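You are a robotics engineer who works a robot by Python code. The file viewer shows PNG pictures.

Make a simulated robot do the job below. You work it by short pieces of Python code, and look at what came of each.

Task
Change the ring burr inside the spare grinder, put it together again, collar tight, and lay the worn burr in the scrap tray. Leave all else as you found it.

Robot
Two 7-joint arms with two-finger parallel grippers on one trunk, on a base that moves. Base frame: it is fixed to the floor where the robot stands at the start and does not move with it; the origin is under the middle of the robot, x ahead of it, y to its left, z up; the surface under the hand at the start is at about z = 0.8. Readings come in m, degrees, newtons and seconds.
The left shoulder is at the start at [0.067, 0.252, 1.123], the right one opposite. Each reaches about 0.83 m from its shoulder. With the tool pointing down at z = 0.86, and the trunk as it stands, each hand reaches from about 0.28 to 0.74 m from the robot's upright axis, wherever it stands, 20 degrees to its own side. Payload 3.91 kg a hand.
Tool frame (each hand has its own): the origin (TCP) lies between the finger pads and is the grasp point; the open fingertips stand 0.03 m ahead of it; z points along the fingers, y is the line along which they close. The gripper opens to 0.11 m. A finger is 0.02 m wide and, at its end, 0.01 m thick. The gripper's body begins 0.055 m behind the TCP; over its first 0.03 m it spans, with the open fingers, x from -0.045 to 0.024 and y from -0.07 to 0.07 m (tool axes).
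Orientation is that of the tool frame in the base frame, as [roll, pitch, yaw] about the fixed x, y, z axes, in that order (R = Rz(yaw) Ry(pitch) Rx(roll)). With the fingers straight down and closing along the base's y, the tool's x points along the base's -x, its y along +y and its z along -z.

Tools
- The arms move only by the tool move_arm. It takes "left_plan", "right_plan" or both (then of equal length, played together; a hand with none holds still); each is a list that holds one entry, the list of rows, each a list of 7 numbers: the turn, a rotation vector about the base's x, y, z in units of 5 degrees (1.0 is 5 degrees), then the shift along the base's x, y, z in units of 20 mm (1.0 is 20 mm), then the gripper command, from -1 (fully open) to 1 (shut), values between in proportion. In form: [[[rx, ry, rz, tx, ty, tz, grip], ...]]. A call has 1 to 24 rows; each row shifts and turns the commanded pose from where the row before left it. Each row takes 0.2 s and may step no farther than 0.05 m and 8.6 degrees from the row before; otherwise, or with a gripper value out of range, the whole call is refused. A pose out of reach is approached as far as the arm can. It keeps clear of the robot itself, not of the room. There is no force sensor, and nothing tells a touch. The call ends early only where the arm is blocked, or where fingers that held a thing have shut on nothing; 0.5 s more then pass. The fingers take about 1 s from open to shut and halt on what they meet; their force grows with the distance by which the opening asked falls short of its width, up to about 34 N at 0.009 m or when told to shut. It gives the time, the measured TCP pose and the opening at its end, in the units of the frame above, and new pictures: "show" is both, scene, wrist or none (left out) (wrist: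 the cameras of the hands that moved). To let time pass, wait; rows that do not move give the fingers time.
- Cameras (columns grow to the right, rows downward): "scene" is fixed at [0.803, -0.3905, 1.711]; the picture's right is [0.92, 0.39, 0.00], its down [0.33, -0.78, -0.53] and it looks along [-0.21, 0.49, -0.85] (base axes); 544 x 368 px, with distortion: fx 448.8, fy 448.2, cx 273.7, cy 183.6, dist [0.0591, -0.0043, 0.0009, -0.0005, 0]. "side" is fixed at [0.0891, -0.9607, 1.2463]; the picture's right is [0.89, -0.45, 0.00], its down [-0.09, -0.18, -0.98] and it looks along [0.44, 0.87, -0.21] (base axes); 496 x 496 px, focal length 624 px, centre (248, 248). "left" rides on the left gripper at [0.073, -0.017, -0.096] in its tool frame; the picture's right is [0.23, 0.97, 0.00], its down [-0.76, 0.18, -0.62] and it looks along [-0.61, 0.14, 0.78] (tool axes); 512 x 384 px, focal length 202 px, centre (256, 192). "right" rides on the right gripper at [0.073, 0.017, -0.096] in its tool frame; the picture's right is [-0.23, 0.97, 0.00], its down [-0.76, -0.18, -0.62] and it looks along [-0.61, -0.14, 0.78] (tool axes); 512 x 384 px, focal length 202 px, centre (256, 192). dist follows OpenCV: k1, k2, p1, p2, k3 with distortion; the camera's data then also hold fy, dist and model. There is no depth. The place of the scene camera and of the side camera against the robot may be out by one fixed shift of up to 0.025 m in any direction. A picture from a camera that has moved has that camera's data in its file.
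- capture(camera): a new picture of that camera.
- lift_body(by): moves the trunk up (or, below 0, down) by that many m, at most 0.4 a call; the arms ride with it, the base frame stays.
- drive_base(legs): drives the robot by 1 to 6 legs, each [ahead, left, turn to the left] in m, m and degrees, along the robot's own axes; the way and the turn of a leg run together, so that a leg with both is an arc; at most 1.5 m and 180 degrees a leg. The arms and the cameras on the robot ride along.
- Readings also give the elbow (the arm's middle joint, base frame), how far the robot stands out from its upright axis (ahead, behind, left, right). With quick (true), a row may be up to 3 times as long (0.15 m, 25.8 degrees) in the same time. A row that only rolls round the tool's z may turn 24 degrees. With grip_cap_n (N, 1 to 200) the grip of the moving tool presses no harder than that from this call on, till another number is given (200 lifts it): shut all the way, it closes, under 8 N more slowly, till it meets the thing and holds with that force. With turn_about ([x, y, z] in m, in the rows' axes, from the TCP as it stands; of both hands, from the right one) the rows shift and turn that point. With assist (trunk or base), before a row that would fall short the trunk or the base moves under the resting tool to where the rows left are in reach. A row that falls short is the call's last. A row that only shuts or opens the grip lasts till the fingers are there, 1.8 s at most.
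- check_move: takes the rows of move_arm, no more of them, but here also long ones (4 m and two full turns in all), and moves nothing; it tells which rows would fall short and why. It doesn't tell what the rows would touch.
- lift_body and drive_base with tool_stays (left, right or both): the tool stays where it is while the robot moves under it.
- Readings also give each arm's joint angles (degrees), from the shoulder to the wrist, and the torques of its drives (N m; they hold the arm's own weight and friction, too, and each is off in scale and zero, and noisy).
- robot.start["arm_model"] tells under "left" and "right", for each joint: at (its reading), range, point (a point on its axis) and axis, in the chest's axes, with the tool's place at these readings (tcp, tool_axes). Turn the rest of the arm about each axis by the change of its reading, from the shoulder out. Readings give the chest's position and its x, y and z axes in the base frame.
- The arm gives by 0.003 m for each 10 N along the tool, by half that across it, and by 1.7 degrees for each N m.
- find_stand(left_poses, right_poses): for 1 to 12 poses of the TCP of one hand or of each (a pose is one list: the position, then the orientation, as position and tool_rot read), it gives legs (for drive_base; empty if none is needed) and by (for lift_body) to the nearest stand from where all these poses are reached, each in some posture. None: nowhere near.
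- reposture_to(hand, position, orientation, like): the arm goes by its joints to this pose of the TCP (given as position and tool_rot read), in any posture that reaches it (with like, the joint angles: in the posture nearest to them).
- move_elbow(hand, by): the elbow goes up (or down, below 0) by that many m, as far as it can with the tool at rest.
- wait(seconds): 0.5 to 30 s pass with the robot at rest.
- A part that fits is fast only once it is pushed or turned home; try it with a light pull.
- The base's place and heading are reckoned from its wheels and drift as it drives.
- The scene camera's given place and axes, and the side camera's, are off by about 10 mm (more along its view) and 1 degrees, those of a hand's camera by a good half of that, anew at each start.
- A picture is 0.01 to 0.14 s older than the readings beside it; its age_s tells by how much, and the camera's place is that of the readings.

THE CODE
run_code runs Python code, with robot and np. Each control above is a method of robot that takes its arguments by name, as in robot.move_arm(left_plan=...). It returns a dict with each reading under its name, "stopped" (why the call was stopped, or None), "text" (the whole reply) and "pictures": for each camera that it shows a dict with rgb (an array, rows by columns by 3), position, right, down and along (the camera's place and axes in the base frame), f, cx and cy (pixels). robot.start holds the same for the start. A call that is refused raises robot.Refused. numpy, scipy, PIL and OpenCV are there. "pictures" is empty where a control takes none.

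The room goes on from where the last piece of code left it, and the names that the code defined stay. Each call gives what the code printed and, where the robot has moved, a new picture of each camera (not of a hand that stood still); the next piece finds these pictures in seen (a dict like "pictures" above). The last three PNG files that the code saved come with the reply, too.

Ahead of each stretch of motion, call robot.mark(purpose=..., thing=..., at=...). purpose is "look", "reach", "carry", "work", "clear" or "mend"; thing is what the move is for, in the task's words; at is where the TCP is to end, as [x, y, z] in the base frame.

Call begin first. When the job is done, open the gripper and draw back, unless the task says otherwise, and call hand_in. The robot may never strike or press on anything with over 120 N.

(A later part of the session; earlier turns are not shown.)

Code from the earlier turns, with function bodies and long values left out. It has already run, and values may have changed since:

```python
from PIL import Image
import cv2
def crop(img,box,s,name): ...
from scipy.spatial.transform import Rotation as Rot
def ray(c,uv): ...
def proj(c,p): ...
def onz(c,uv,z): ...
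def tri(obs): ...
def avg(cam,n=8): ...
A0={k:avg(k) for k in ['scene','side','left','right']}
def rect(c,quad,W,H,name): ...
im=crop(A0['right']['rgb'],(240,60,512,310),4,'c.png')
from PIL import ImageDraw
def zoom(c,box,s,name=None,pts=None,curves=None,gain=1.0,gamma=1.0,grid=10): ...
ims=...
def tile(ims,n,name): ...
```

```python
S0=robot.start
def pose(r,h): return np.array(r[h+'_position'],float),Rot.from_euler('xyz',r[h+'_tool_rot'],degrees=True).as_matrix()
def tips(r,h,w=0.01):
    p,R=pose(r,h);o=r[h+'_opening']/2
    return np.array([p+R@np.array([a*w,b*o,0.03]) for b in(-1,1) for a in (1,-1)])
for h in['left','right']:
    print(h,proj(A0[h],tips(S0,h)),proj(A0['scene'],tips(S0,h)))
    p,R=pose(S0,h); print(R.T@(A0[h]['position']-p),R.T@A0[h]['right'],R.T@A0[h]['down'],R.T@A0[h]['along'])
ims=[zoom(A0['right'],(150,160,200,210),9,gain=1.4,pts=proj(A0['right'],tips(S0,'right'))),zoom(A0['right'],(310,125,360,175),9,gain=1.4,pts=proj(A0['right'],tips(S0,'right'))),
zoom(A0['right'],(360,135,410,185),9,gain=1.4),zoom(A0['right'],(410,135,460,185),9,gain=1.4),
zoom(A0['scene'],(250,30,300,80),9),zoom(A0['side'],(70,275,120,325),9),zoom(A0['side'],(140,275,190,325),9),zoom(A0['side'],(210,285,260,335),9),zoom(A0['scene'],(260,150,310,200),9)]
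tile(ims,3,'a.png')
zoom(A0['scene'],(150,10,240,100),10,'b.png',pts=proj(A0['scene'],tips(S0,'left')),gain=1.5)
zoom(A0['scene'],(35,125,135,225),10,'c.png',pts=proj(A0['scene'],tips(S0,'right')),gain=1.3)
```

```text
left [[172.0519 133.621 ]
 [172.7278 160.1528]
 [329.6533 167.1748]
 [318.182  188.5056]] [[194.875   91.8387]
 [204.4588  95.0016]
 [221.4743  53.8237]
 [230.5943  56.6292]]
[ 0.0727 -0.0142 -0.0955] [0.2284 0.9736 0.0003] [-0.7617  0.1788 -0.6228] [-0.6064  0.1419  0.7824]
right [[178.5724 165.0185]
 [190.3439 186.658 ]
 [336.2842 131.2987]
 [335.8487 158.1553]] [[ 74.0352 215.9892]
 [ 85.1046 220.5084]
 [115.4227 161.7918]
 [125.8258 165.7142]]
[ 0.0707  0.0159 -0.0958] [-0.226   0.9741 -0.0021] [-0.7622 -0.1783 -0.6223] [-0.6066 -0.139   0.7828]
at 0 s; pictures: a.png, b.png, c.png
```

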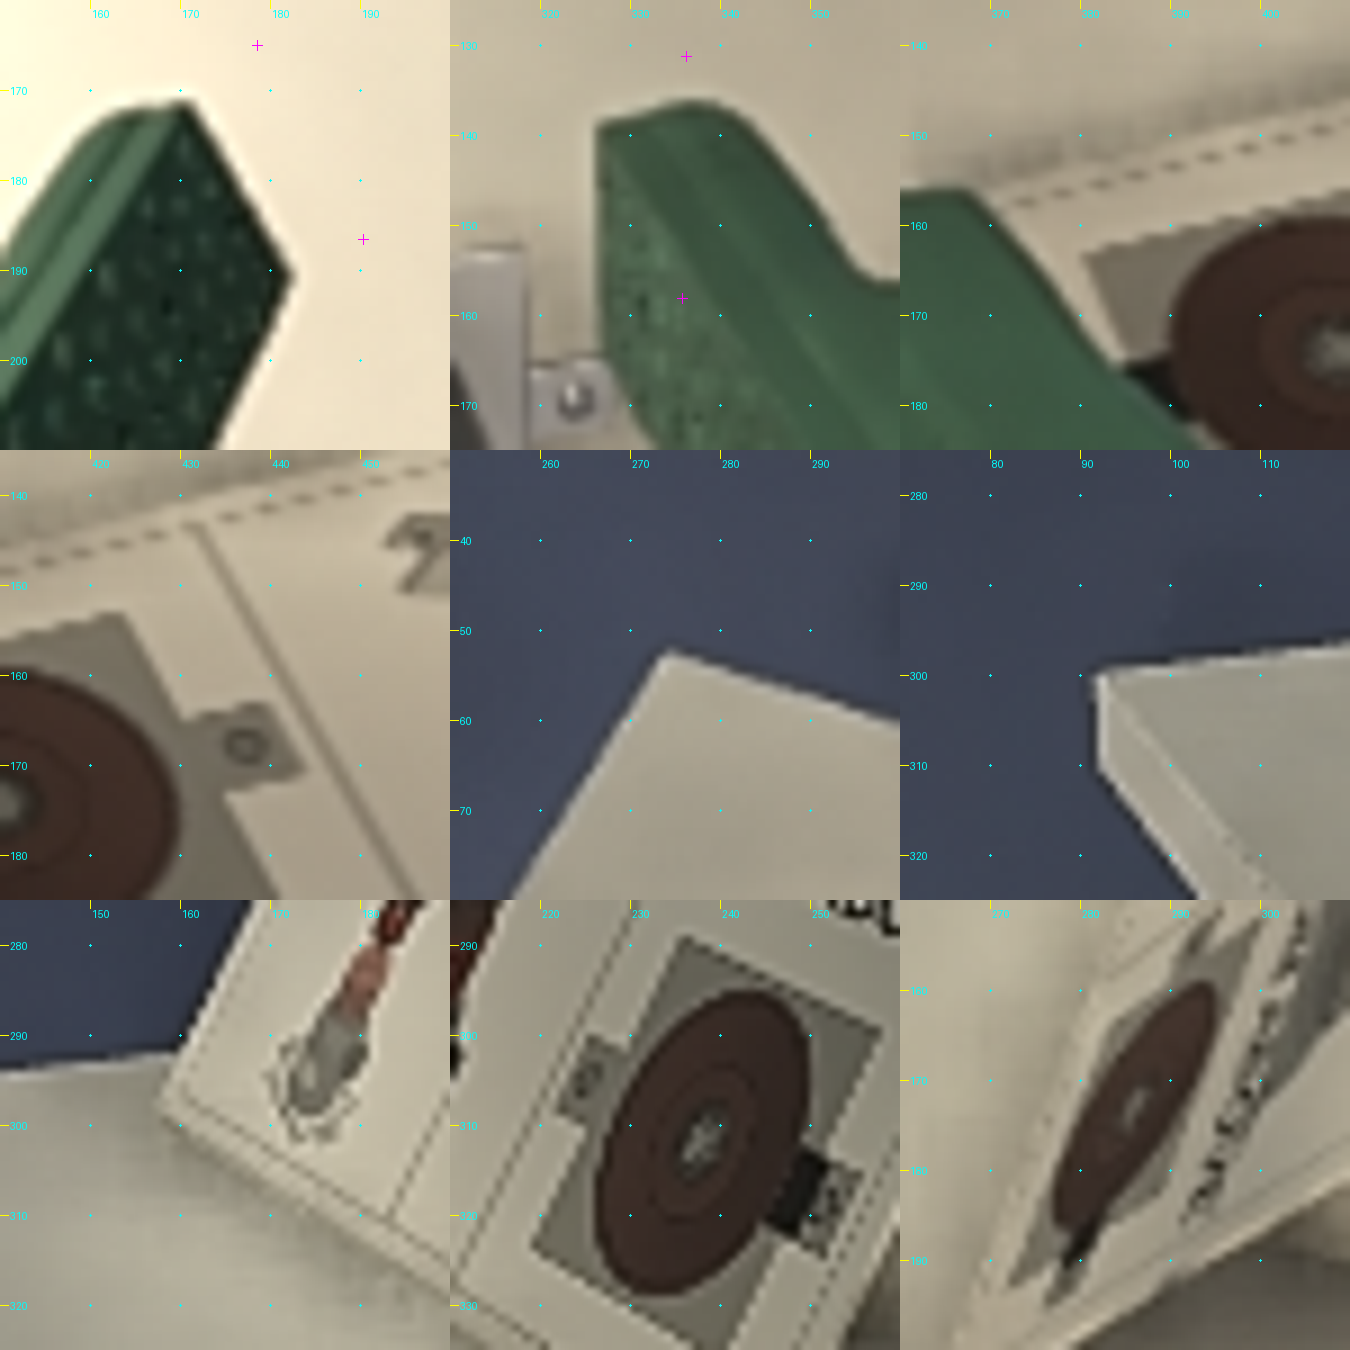

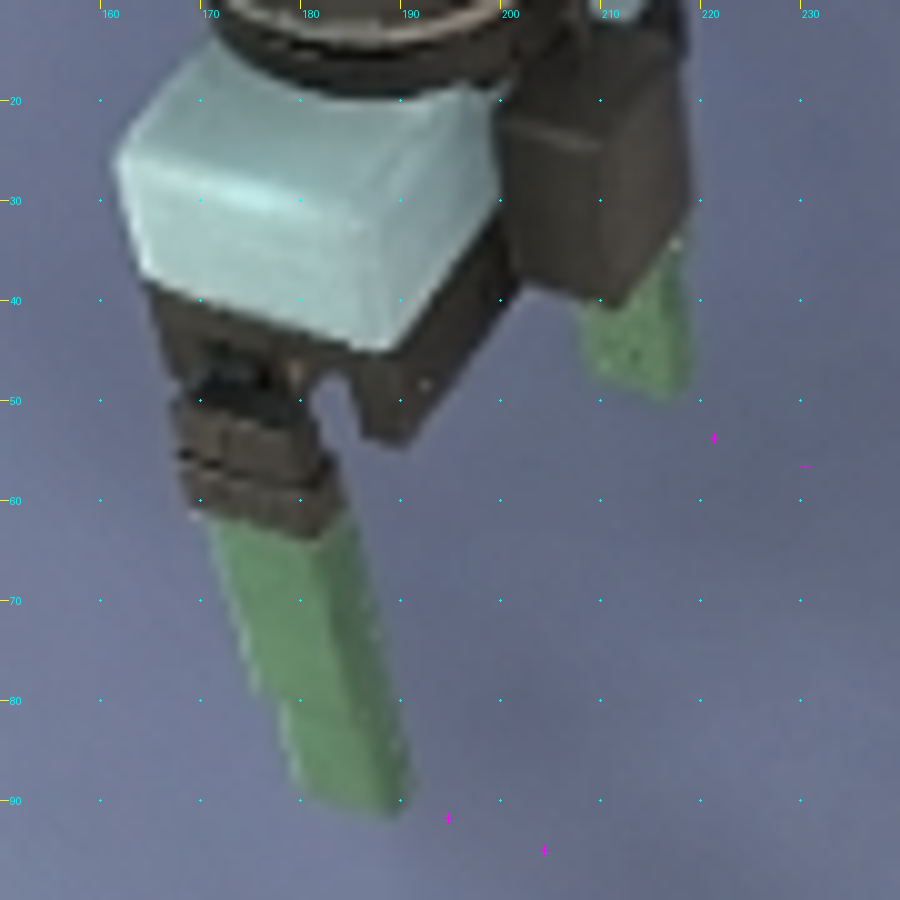

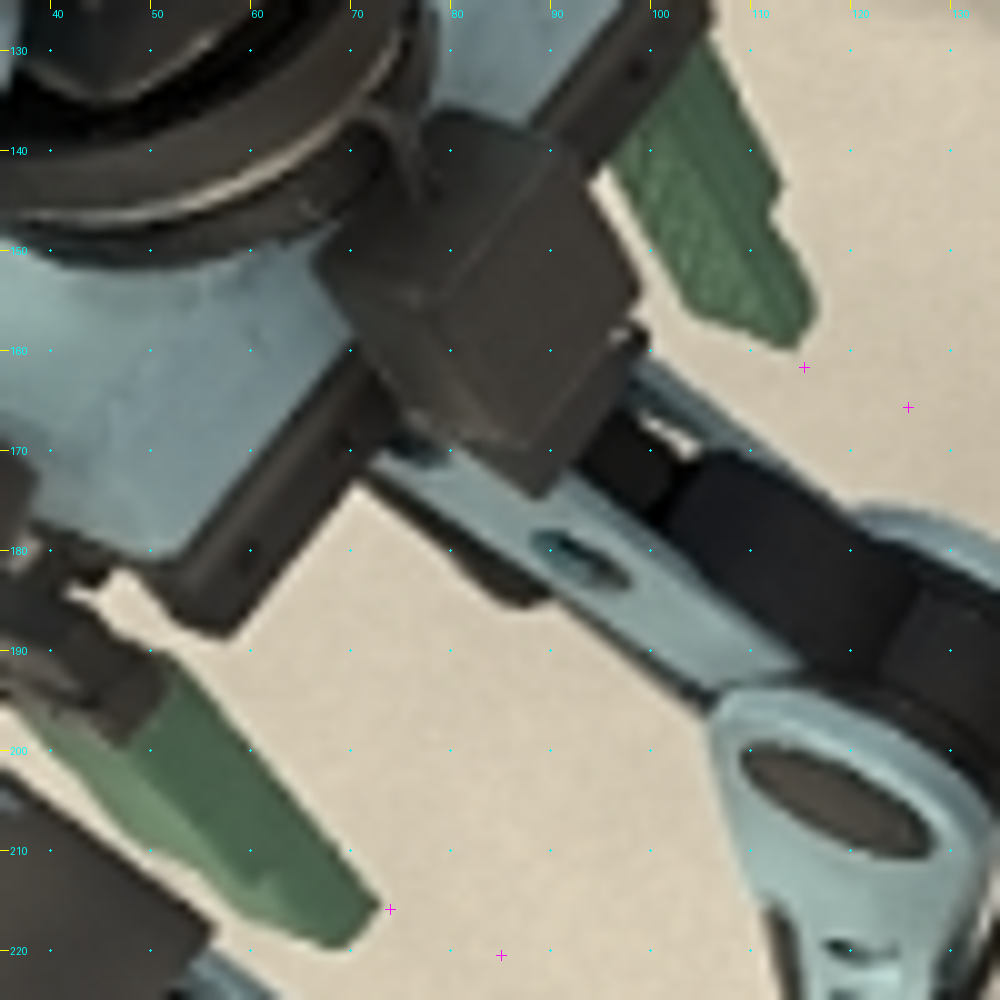

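```python
from scipy.optimize import least_squares
NOM={}
for h,sg in (('left',-1),('right',1)):
    p,R=pose(S0,h)
    M=np.stack([R.T@A0[h][k] for k in('right','down','along')],1)
    NOM[h]=(np.array([0.073,0.017*sg,-0.096]),Rot.from_matrix(M).as_matrix())
CAL={k:np.zeros(6) for k in ['scene','side','left','right']}
def mkcam(name,tp=None,cal=None,rgb=None):
    d=(cal or CAL)[name]
    c={k:v for k,v in A0[name].items() if k!='rgb'}
    if name in('scene','side'):
        M=Rot.from_matrix(np.stack([c['right'],c['down'],c['along']],1)).as_matrix()
        M=Rot.from_rotvec(d[3:]).as_matrix()@M; p=c['position']+d[:3]
    else:
        p0,R=tp; M=R@Rot.from_rotvec(d[3:]).as_matrix()@NOM[name][1]; p=p0+R@(NOM[name][0]+d[:3])
    c.update(position=p,right=M[:,0],down=M[:,1],along=M[:,2],rgb=rgb); return c
V={'sc':('scene',None),'si':('side',None),'L0':('left',pose(S0,'left')),'R0':('right',pose(S0,'right'))}
OBS={
'burr':{'sc':(221.5,173.0),'si':(175.8,344.9),'L0':(218,105.8),'R0':(394.6,102.8)},
'plA':{'sc':(206.8,282.2),'si':(278.7,400.8),'L0':(93.5,116),'R0':(271.7,161)},
'plB':{'sc':(249.2,301),'si':(331,389.7)},
'plD':{'si':(249,376),'L0':(150.3,128.8),'R0':(318,152.8)},
'scrR':{'sc':(225,296.3),'si':(309.4,397.7),'L0':(91.8,137.3),'R0':(269,178.8)},
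'scrL':{'R0':(323.8,169.4),'si':(265.5,368.7)},
'tabC':{'sc':(274,52),'si':(92,299.5),'L0':(438,126.3)},
'bctr':{'sc':(286,172.7),'si':(238,311.8),'L0':(226.3,183.3),'R0':(409.6,174.3)},
'bq1':{'si':(218.8,323.5),'R0':(423.6,152.8)},
'bq2':{'L0':(208.8,164.7),'R0':(380.2,163.5),'sc':(272,193)},
'bBL':{'si':(157.5,299),'L0':(369.3,177)},
'hop':{'sc':(232.3,228.3),'si':(292,271.3)},
}
# tool-frame points: (view, toolpose, (sx,sy), opening, uv)
TOBS=[]
for (sx,sy),uv in zip([(1,-1),(-1,-1),(1,1),(-1,1)],[(171.5,138.6),(172.8,164),(330.5,170.7),(320,190.7)]): TOBS.append(('L0',V['L0'][1],(sx,sy),0.1105,uv))
for (sx,sy),uv in zip([(1,-1),(-1,-1),(1,1),(-1,1)],[(171,171),(182.6,190.7),(326.2,138.4),(327,163.5)]): TOBS.append(('R0',V['R0'][1],(sx,sy),0.1102,uv))
TOBS+=[('sc',V['L0'][1],(1,1),.1105,(208.8,47.8)),('sc',V['L0'][1],(-1,1),.1105,(217.7,50.5)),('sc',V['L0'][1],(-1,-1),.1105,(191.5,88.7)),
('sc',V['R0'][1],(1,1),.1102,(104,156.3)),('sc',V['R0'][1],(-1,1),.1102,(114.5,160.2)),('sc',V['R0'][1],(-1,-1),.1102,(73,215.3))]
SAMEZ=[['plA','plB','plD']]
def ba(verbose=True):
    global CAL,PT,FW
    names=list(OBS); cams=list(CAL)
    x0=np.concatenate([CAL[k] for k in cams]+[[0.01,0.03]]+[tri([(mkcam(*V[v]),uv) for v,uv in OBS[n].items()])[0] for n in names])
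    def res(x,det=False):
        cal={k:x[6*i:6*i+6] for i,k in enumerate(cams)}
        C={v:mkcam(*V[v],cal=cal) for v in V}
        pts={n:x[26+3*i:29+3*i] for i,n in enumerate(names)}
        r=[];D={}
        for n in names:
            for v,uv in OBS[n].items():
                e=proj(C[v],pts[n])[0]-uv
                s=0.5 if V[v][1] is None else np.hypot(0.5,0.0007*202/np.linalg.norm(pts[n]-C[v]['position']))
                r+=list(e/s);D[n,v]=e
        for i,(v,(p,R),(sx,sy),o,uv) in enumerate(TOBS):
            e=proj(C[v],p+R@np.array([sx*x[24],sy*o/2,x[25]]))[0]-uv;r+=list(e/0.7);D['t%d'%i,v]=e
        for k in cams:
            f=k in('scene','side')
            r+=list(cal[k][:3]/(0.018 if f else 0.005))+list(cal[k][3:]/np.radians(1 if f else .6))
        r+=[(x[24]-0.01)/0.001,(x[25]-0.03)/0.001]
        for g in SAMEZ:
            for n in g[1:]: r.append((pts[n][2]-pts[g[0]][2])/0.0005)
        r.append((pts['plA'][2]-0.004-pts['tabC'][2])/0.002)
        return (cal,pts,D) if det else np.array(r)
    s=least_squares(res,x0,loss='soft_l1',x_scale=0.01)
    CAL,PT,D=res(s.x,True);FW=s.x[24:26]
    if verbose:
        for k in cams: print(k,CAL[k][:3]*1000,np.degrees(CAL[k][3:]))
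        print(FW,'cost',s.cost)
        for n in names: print(n,PT[n])
        print({k:np.round(e,1).tolist() for k,e in D.items() if np.abs(e).max()>0.9})
ba()
```

```text
scene [16.0887 -1.5659  3.3219] [-0.5593 -0.2315 -0.9124]
side [14.4799 13.5381  1.6298] [-0.3275 -0.4554 -0.1236]
left [0.2207 2.6981 2.2898] [-0.0828  0.441   0.5738]
right [-0.6651  6.5716  1.8397] [0.3108 0.1185 0.1666]
[0.0095 0.0299] cost 12.75954232887224
burr [0.4893 0.0918 0.8278]
plA [ 0.5706 -0.1516  0.8039]
plB [ 0.6686 -0.155   0.804 ]
plD [ 0.5733 -0.0439  0.8038]
scrR [ 0.6189 -0.1659  0.8053]
scrL [ 0.6125 -0.0327  0.8057]
tabC [0.4391 0.5414 0.8   ]
bctr [0.6363 0.1298 0.8608]
bq1 [0.6133 0.1721 0.8264]
bq2 [0.6194 0.0853 0.8268]
bBL [0.5836 0.4702 0.8022]
hop [ 0.6211 -0.0995  0.999 ]
{('scrL', 'R0'): [0.0, -3.0], ('t12', 'sc'): [-0.9, -0.1]}
at 0 s; pictures: none, as the robot has not moved
```

```python
del OBS['scrL']; ba()
C0={'sc':mkcam('scene',rgb=A0['scene']['rgb']),'si':mkcam('side',rgb=A0['side']['rgb']),'L0':mkcam(*V['L0'],rgb=A0['left']['rgb']),'R0':mkcam(*V['R0'],rgb=A0['right']['rgb'])}
G=(PT['plB']+PT['plD'])[:2]/2;print(G)
def circ(xy,z,r,n=60):
    t=np.linspace(0,2*np.pi,n); return np.stack([xy[0]+r*np.cos(t),xy[1]+r*np.sin(t),np.full(n,z)],1)
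def rz(c,uv,xy):
    o,d=ray(c,uv); t=((np.array(xy)-o[:2])@d[:2])/(d[:2]@d[:2]); p=o+t*d
    return np.round([np.cross(np.r_[d[:2]/np.linalg.norm(d[:2]),0],np.r_[p[:2]-xy,0])[2],p[2]],4)
def frontz(c,uv,xy,r):
    o,d=ray(c,uv); q=o[:2]-xy;a=d[:2]@d[:2];b=q@d[:2];t=(-b-np.sqrt(b*b-a*(q@q-r*r)))/a; return round((o+t*d)[2],4)
si=C0['si']
for n,a,b in [('rim',(264,272),(320,272)),('neck',(275.3,306),(306.6,306)),('collar',(272.6,325),(308.5,325)),('bneck',(274,338),(307,338)),('body',(266,380),(313,380))]:
    print(n,rz(si,a,G),rz(si,b,G))
for n,uv,r in [('rimtop',(292,277.5),.047),('rimlow',(292,289),.047),('necktop',(291,302.5),.026),('coltop',(291,319.5),.03),('colbot',(290,339.6),.03),('bneck',(290,344),.028),('sh',(290,354.5),.04)]: print(n,frontz(si,uv,G,r))
B=PT['burr'][:2]
print('burr',rz(si,(165.5,347),B),rz(si,(186.2,347),B),rz(si,(163.7,350),B),rz(si,(163.7,355),B),rz(si,(188.3,351),B),rz(si,(188.3,356),B),frontz(si,(176,362.8),B,.019),frontz(si,(176,349),B,.019))
prof=[(.999,.047),(.980,.047),(.952,.026),(.924,.030),(.889,.030),(.804,.04),(.868,.04)]
ims=[zoom(C0[v],bx,s,curves=[proj(C0[v],circ(G,z,r)) for z,r in prof]) for v,bx,s in [('sc',(190,195,290,315),5),('si',(235,255,345,415),4),('R0',(255,125,365,245),5),('L0',(10,105,160,235),4)]]
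tile(ims,2,'a.png')
for uv in [(382,225),(439,229),(448,304),(385,300)]: print(onz(C0['sc'],uv,0.835))
print(tri([(C0['sc'],(385,300)),(si,(407,329))]),tri([(C0['sc'],(382,225)),(si,(346,312))]))
print('board',tri([(C0['sc'],(339.5,163.5)),(si,(312,212))]),onz(C0['sc'],(263,208),.8))
print('edge',onz(C0['sc'],(76,367),.8))
```

```text
scene [15.8428 -1.7656  3.1244] [-0.5428 -0.2385 -0.9258]
side [14.7938 13.9896  1.5555] [-0.322  -0.4243 -0.1258]
left [0.2256 2.67   2.2937] [-0.0949  0.4383  0.5747]
right [-0.5645  6.5624  1.8791] [0.3149 0.0772 0.1531]
[0.0095 0.0299] cost 8.043930331900158
burr [0.4893 0.0919 0.8278]
plA [ 0.5706 -0.1515  0.8039]
plB [ 0.6684 -0.1549  0.804 ]
plD [ 0.5733 -0.0438  0.8037]
scrR [ 0.6189 -0.1658  0.8053]
tabC [0.4392 0.5416 0.7999]
bctr [0.6364 0.1299 0.8607]
bq1 [0.6134 0.1723 0.8263]
bq2 [0.6195 0.0853 0.8269]
bBL [0.5837 0.4704 0.8021]
hop [ 0.621  -0.0994  0.9988]
{('t12', 'sc'): [-0.9, -0.1]}
[ 0.6209 -0.0993]
rim [0.0454 0.9969] [-0.0458  0.9994]
neck [0.0259 0.939 ] [-0.0257  0.9407]
collar [0.0297 0.9059] [-0.0298  0.908 ]
bneck [0.027  0.8831] [-0.028   0.8852]
body [0.0393 0.8077] [-0.0402  0.8111]
rimtop 1.0006
rimlow 0.982
necktop 0.9536
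coltop 0.9263
colbot 0.8921
bneck 0.8838
sh 0.8704
burr [0.0193 0.8245] [-0.019   0.8231] [0.0228 0.8188] [0.0229 0.8089] [-0.0228  0.8151] [-0.0227  0.8052] 0.8002 0.8271
[0.8727 0.0978 0.835 ]
[0.9874 0.1349 0.835 ]
[ 1.0348 -0.0202  0.835 ]
[ 0.9202 -0.0597  0.835 ]
(array([ 0.9169, -0.0585,  0.8403]), [0.0041, 0.0041]) (array([0.874 , 0.0938, 0.8388]), [0.0023, 0.0023])
board (array([0.7592, 0.0574, 1.0658]), [0.0005, 0.0005]) [0.6096 0.0559 0.8   ]
edge [ 0.4164 -0.388   0.8   ]
at 0 s; pictures: a.png
```

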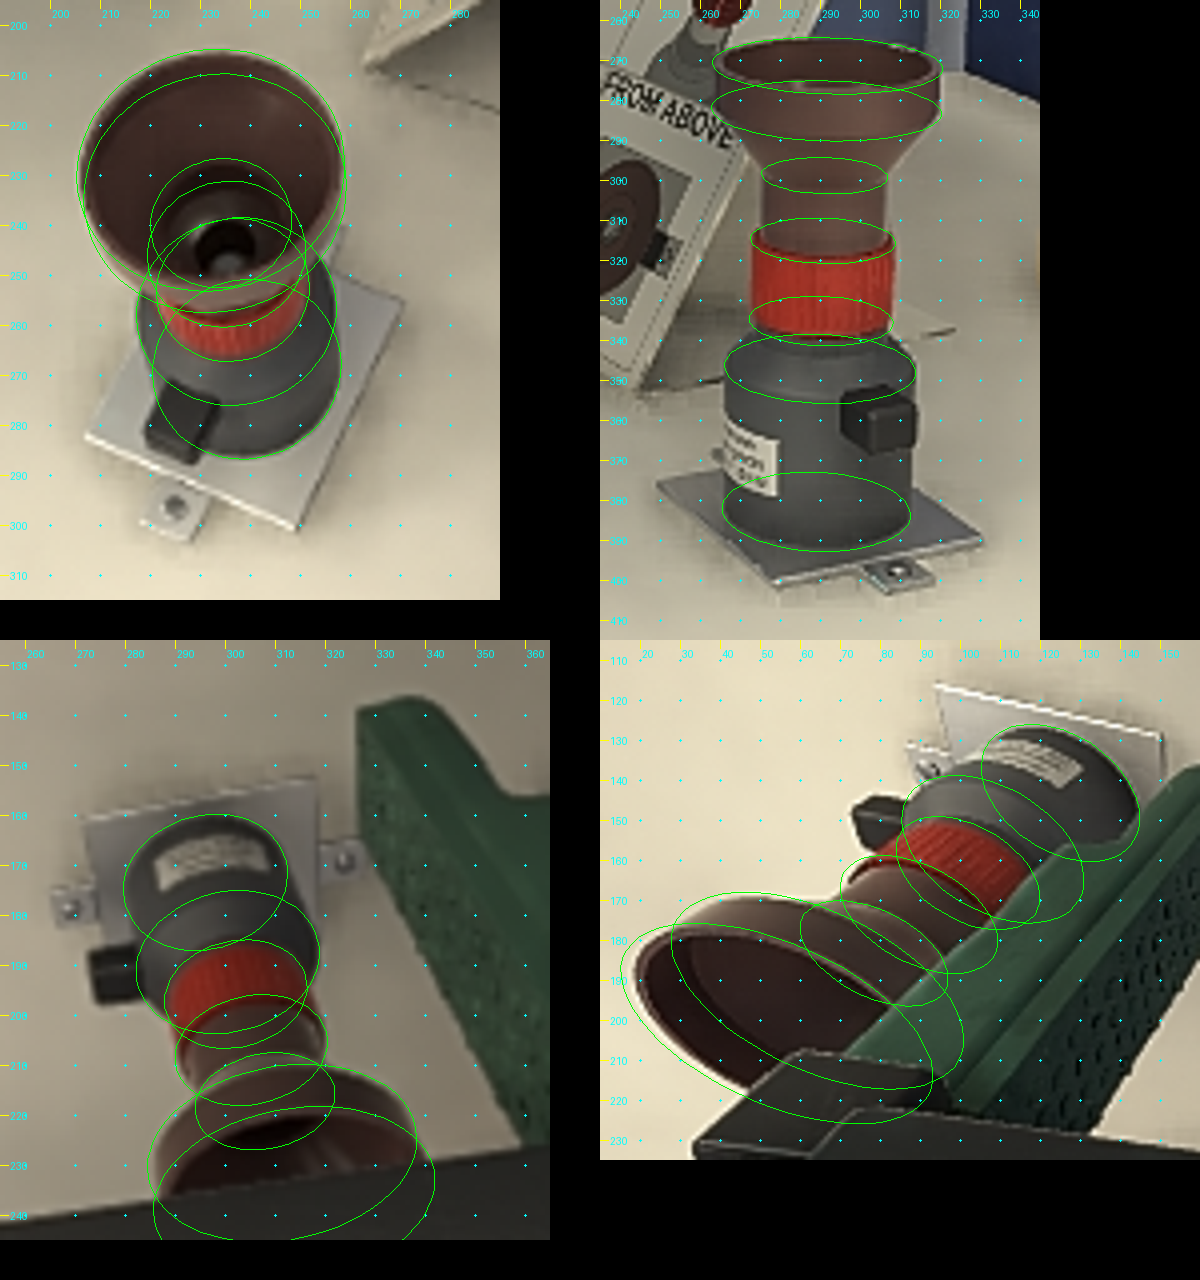

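```python
def Rdown(yaw,tilt=0,tdir=None):
    # yaw about z from the start orientation; tilt leans the fingers toward direction tdir
    R=Rot.from_euler('z',yaw,degrees=True).as_matrix()@np.diag([-1.,1,-1])
    if tilt:
        a=np.radians(yaw if tdir is None else tdir)
        R=Rot.from_rotvec(np.radians(tilt)*np.array([np.sin(a),-np.cos(a),0])).as_matrix()@R
    return R
def eul(R): return Rot.from_matrix(R).as_euler('xyz',degrees=True).tolist()
for h in('right','left'):
  for tilt in(0,20,35,50):
    r=robot.find_stand(**{h+'_poses':[[0.94,0.02,0.84]+eul(Rdown(15,tilt))]})
    print(h,tilt,r['text'])
for h in('right','left'):
  for z in (0.92,1.0,1.08):
    r=robot.find_stand(**{h+'_poses':[[G[0],G[1],z]+eul(Rdown(0))]})
    print(h,z,r['text'])
def chk(h,p,R,r0=None):
    p0,R0=pose(r0 or S0,h)
    row=list(np.degrees(Rot.from_matrix(R@R0.T).as_rotvec())/5)+list((np.array(p)-p0)/0.02)+[-1]
    return robot.check_move(**{h+'_plan':[[row]]})
for h,y in (('left',-30),('left',0),('right',0)):
    print(chk(h,[G[0],G[1],1.07],Rdown(y))['text'])
    print(chk(h,[G[0],G[1],0.92],Rdown(y))['text'])
for uv in [(155,240),(125,290),(110,240),(78,287)]: print(onz(C0['sc'],uv,0.03))
zoom(A0['scene'],(0,100,200,368),4,'a.png',grid=20)
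```

```text
right 0 legs: [[0.375, 0.15, 0.0]]
by: 0.0
right 20 legs: [[0.375, 0.075, 0.0]]
by: 0.0
right 35 legs: [[0.3, 0.075, 0.0]]
by: 0.0
right 50 legs: [[0.3, 0.075, 0.0]]
by: 0.0
left 0 legs: [[0.375, -0.15, 0.0]]
by: 0.0
left 20 legs: [[0.375, 0.0, 0.0]]
by: 0.0
left 35 legs: [[0.3, -0.15, 0.0]]
by: 0.0
left 50 legs: [[0.3, -0.075, 0.0]]
by: 0.0
right 0.92 legs: [[0.075, 0.0, 0.0]]
by: 0.0
right 1.0 legs: [[0.075, 0.0, 0.0]]
by: 0.0
right 1.08 legs: [[0.075, 0.075, 0.0]]
by: 0.0
left 0.92 legs: [[0.15, -0.075, 0.0]]
by: 0.0
left 1.0 legs: [[0.15, -0.075, 0.0]]
by: 0.0
left 1.08 legs: [[0.15, -0.075, 0.0]]
by: 0.0
left hand would fall short: row 1 (row 1: the arm would meet the robot's body; short by 0.054 m and 5.0 degrees; no clear posture reaches the last pose from here; it does with the base 0.1 m ahead and 0.0 to the left; it does with the tool turned by [-15.0, -26.0, 0.0] degrees about the base axes; with assist the robot looks for a place from which the rows are in reach)
left hand would fall short: row 1 (row 1: the arm would meet the robot's body; short by 0.032 m and 3.0 degrees; no clear posture reaches the last pose from here; it does with the base 0.1 m ahead and 0.0 to the left; it does with the tool turned by [8.0, -29.0, 0.0] degrees about the base axes; with assist the robot looks for a place from which the rows are in reach)
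left hand would fall short: row 1 (row 1: the arm would meet the robot's body; short by 0.055 m and 0.0 degrees; no clear posture reaches the last pose from here; it does with the base 0.1 m ahead and 0.0 to the left; it does with the tool turned by [0.0, -30.0, 0.0] degrees about the base axes; with assist the robot looks for a place from which the rows are in reach)
left hand would fall short: row 1 (row 1: the arm would meet the robot's body; short by 0.033 m and 0.0 degrees; no clear posture reaches the last pose from here; it does with the base 0.1 m ahead and 0.0 to the left; it does with the tool turned by [0.0, -30.0, 0.0] degrees about the base axes; with assist the robot looks for a place from which the rows are in reach)
every row is in reach
every row is in reach
[0.0844 0.1322 0.03  ]
[ 0.0849 -0.0906  0.03  ]
[-0.0833  0.0649  0.03  ]
[-0.0858 -0.1455  0.03  ]
at 0 s; pictures: scene, side, a.png
```

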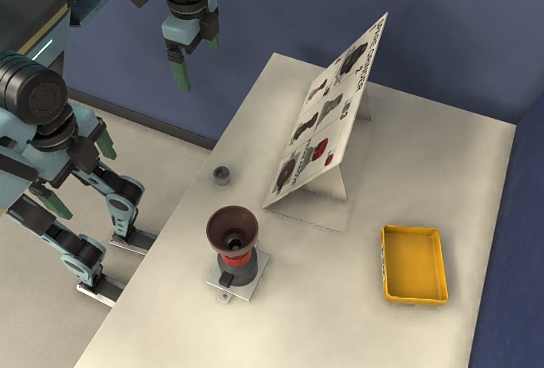

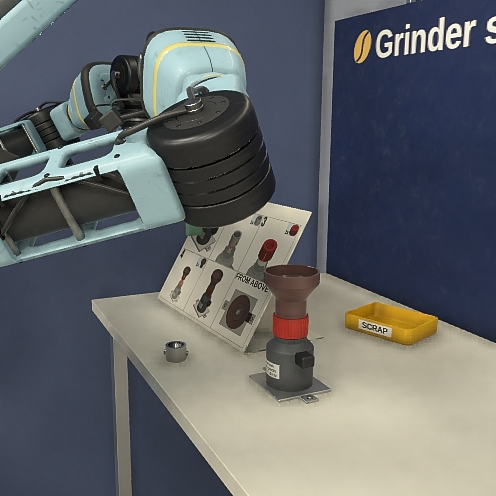

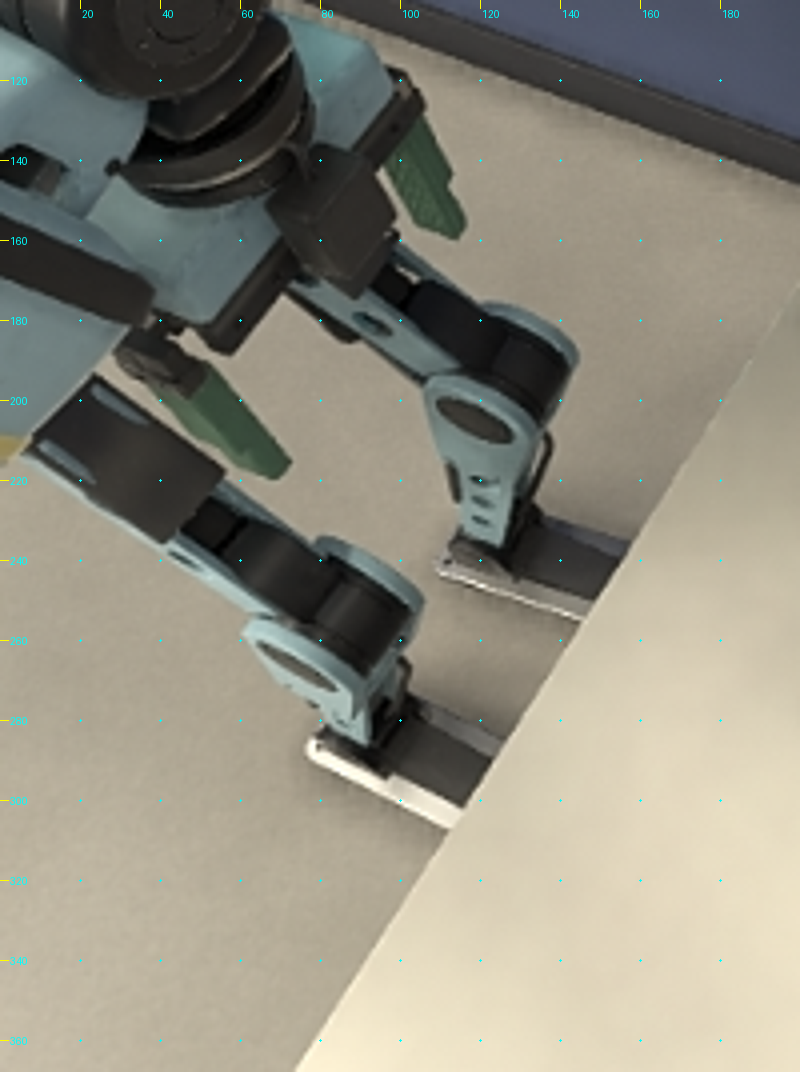

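```python
LP=[[G[0],G[1],0.925]+eul(Rdown(-50)),[G[0],G[1],0.925]+eul(Rdown(100)),[G[0],G[1],1.0]+eul(Rdown(200)),[B[0],B[1],0.84]+eul(Rdown(-20)),[0.50,-0.02,0.84]+eul(Rdown(90)),[0.51,-0.21,0.84]+eul(Rdown(0))]
RP=[[G[0],G[1],1.0]+eul(Rdown(0)),[G[0],G[1],1.08]+eul(Rdown(0)),[0.51,-0.21,0.84]+eul(Rdown(0)),[0.62,-0.38,1.12]+eul(Rdown(0))]
RP+=RP[:2]
print(robot.find_stand(left_poses=LP,right_poses=RP)['text'])
# wall
for uv in [(130,124),(210,150)]: print('wall',onz(C0['sc'],uv,0.0))
# lug direction of the new burr
l1=tri([(C0['L0'],(226.5,95.5)),(C0['R0'],(399,89.5)),(C0['si'],(164.7,352.5))]);l2=tri([(C0['R0'],(381.7,111.7)),(C0['sc'],(226,183)),(C0['si'],(187,353.5))])
print(l1,l2,np.degrees(np.arctan2(*(l2[0]-l1[0])[[1,0]])))
AM=S0['arm_model']
def fk(h,q,r):
    m=AM[h];T=np.eye(4);pts=[];axs=[]
    for i in range(7):
        p=np.array(m['point'][i]);a=np.array(m['axis'][i]);a=a/np.linalg.norm(a)
        pts.append(T[:3,:3]@p+T[:3,3]);axs.append(T[:3,:3]@a)
        R=Rot.from_rotvec(a*np.radians(q[i]-m['at'][i])).as_matrix();Ti=np.eye(4);Ti[:3,:3]=R;Ti[:3,3]=p-R@p;T=T@Ti
    Rc=np.array(r['chest axes']).T;pc=np.array(r['chest position'])
    return pc+Rc@(T[:3,:3]@m['tcp']+T[:3,3]),Rc@T[:3,:3]@np.array(m['tool_axes']).T,pc+np.array(pts)@Rc.T,np.array(axs)@Rc.T
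print(fk('left',S0['left_joint angles'],S0))
```

```text
legs: [[0.15, -0.075, 0.0]]
by: 0.0
wall [-0.3492  0.6319 -0.    ]
wall [0.0763 0.6392 0.    ]
(array([0.4723, 0.1039, 0.812 ]), [0.0009, 0.0004, 0.0011]) (array([0.5062, 0.0784, 0.8131]), [0.0006, 0.0003, 0.0004]) -36.93291829753941
(array([0.4457, 0.1522, 1.1218]), array([[-1.    , -0.0028,  0.0001],
       [-0.0027,  1.    , -0.0006],
       [-0.0001, -0.0006, -1.    ]]), array([[0.0667, 0.1823, 1.1225],
       [0.0667, 0.2523, 1.1225],
       [0.1445, 0.3107, 1.1446],
       [0.3408, 0.4233, 1.2077],
       [0.3923, 0.3437, 1.2474],
       [0.4456, 0.1524, 1.3118],
       [0.4456, 0.1523, 1.2567]]), array([[ 0.    , -1.    ,  0.    ],
       [-0.2732,  0.    ,  0.962 ],
       [-0.7802, -0.585 , -0.2216],
       [ 0.3978, -0.1907, -0.8974],
       [-0.2552,  0.9166, -0.3078],
       [ 0.9633,  0.2682, -0.    ],
       [-0.0001,  0.0006,  1.    ]]))
at 0 s; pictures: scene, side
```

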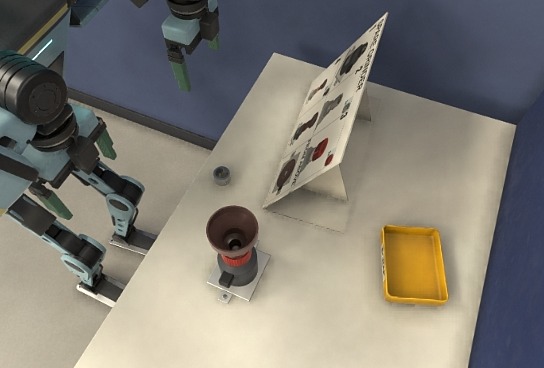

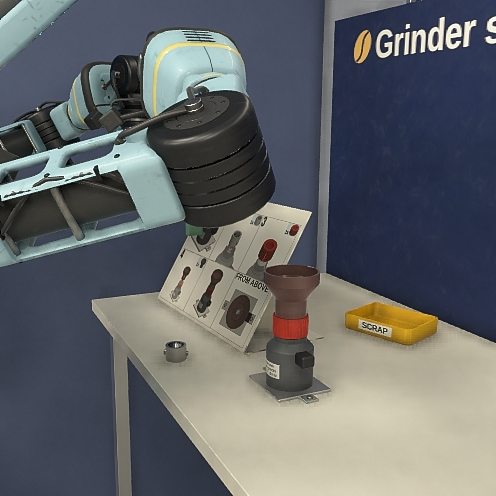

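```python
robot.mark(purpose="reach",thing="hopper of the spare grinder",at=[0.621,-0.099,1.0])
r=robot.drive_base(legs=[[0.15,-0.075,0]]);print(r['text']);cur=r
A1={k:avg(k,4) for k in ['scene','side','left','right']}
S1=robot.capture(camera='left');print(S1.keys())
for h in['left','right']:
    p,R=pose(cur,h); print(R.T@(A1[h]['position']-p),R.T@A1[h]['right'],R.T@A1[h]['down'],R.T@A1[h]['along'])
print(A1['scene']['position'],A1['side']['position'])
```

```text
time_s: 2.0
left_position: [0.5954, 0.0771, 1.1232]
left_tool_rot: [-179.9, 0.1, -179.9]
left_opening: 0.1105
left_joint angles: [133.8, 35.8, -76.4, 105.6, -70.6, 107.9, -105.4]
left_joint torques: [16.12, -0.96, 8.28, -1.87, -0.04, -0.05, 0.0]
left_elbow: [0.4895, 0.3461, 1.2084]
right_position: [0.5544, -0.2294, 1.1244]
right_tool_rot: [180.0, 0.1, 180.0]
right_opening: 0.1102
right_joint angles: [133.7, 38.2, -73.3, 113.9, -66.9, 108.1, -98.5]
right_joint torques: [14.74, -1.53, 7.12, -3.54, -0.07, -0.05, -0.23]
right_elbow: [0.4838, -0.5099, 1.2084]
trunk travel left (down, up): [-0.387, 0.127]
robot x, y, heading: [0.1495, -0.0761, 0.3]
stands out: [0.49, 0.296, 0.493, 0.506]
chest position: [0.198, -0.0738, 1.1325]
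chest axes: [[0.8837, 0.0021, -0.4681], [-0.0026, 1.0, -0.0003], [0.4681, 0.0014, 0.8837]]
dict_keys(['stopped', 'text', 'taken', 'pictures'])
[ 0.072  -0.0174 -0.0935] [ 0.2274  0.9738 -0.0015] [-0.7622  0.177  -0.6226] [-0.606   0.1426  0.7825]
[ 0.0728  0.019  -0.0971] [-0.2284  0.9735 -0.0014] [-0.761  -0.1794 -0.6235] [-0.6073 -0.1413  0.7818]
[ 0.803  -0.3905  1.711 ] [ 0.0891 -0.9607  1.2463]
at 2 s; pictures: scene, right, left, side
```

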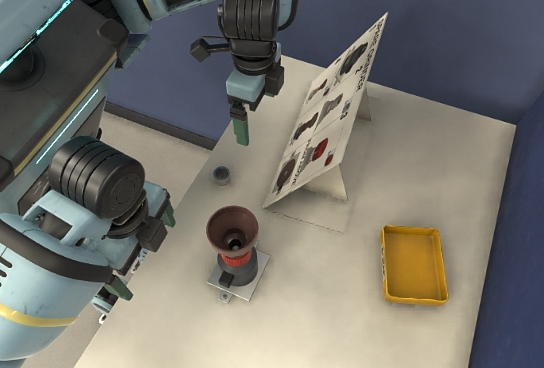

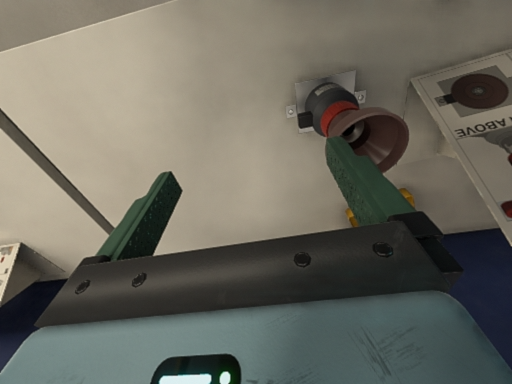

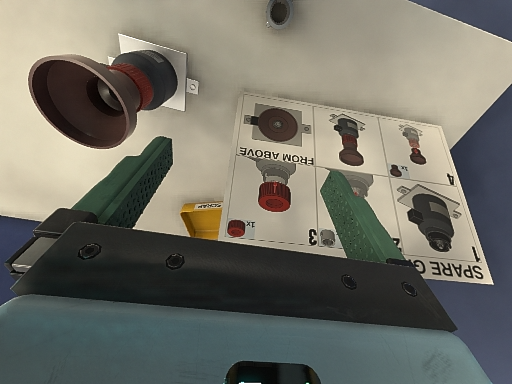

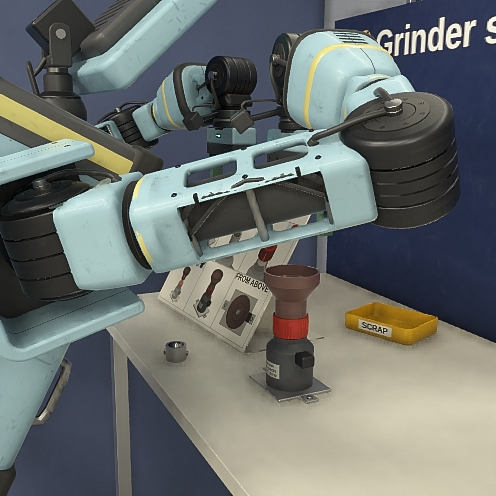

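```python
for A,r_ in((A0,S0),(A1,cur)):
    d=A['left']['position']-A['right']['position'];print(A['left']['position'],A['right']['position'],d,np.linalg.norm(d),A['left']['right'],A['right']['right'])
    d=pose(r_,'left')[0]-pose(r_,'right')[0];print(d,np.linalg.norm(d))
rect(A1['left'],[(494,285),(214,272),(243,92),(441,126)],1200,900,'a.png')
L1=mkcam('left',pose(cur,'left'),rgb=A1['left']['rgb']);R1=mkcam('right',pose(cur,'right'),rgb=A1['right']['rgb'])
zoom(L1,(20,0,320,160),5,'b.png',pts=proj(L1,np.array(list(PT.values()))),curves=[proj(L1,circ(G,1.0,.0455))])
zoom(R1,(275,50,512,180),6,'c.png',pts=proj(R1,np.array(list(PT.values()))),curves=[proj(R1,circ(G,1.0,.0455))],gain=1.3)
```

```text
[0.3736 0.1359 1.2171] [ 0.3326 -0.1381  1.2212] [ 0.041   0.274  -0.0041] 0.27708087267077824 [-0.2284  0.9736 -0.0007] [0.2277 0.9737 0.0025]
[ 0.0431  0.3042 -0.0038] 0.307261598641939
[0.5233 0.0597 1.2166] [ 0.4814 -0.2104  1.2214] [ 0.0419  0.2701 -0.0048] 0.2733727491905512 [-0.2291  0.9734 -0.0006] [0.2284 0.9735 0.0018]
[ 0.041   0.3065 -0.0012] 0.30923242068062656
at 2 s; pictures: a.png, b.png, c.png
```

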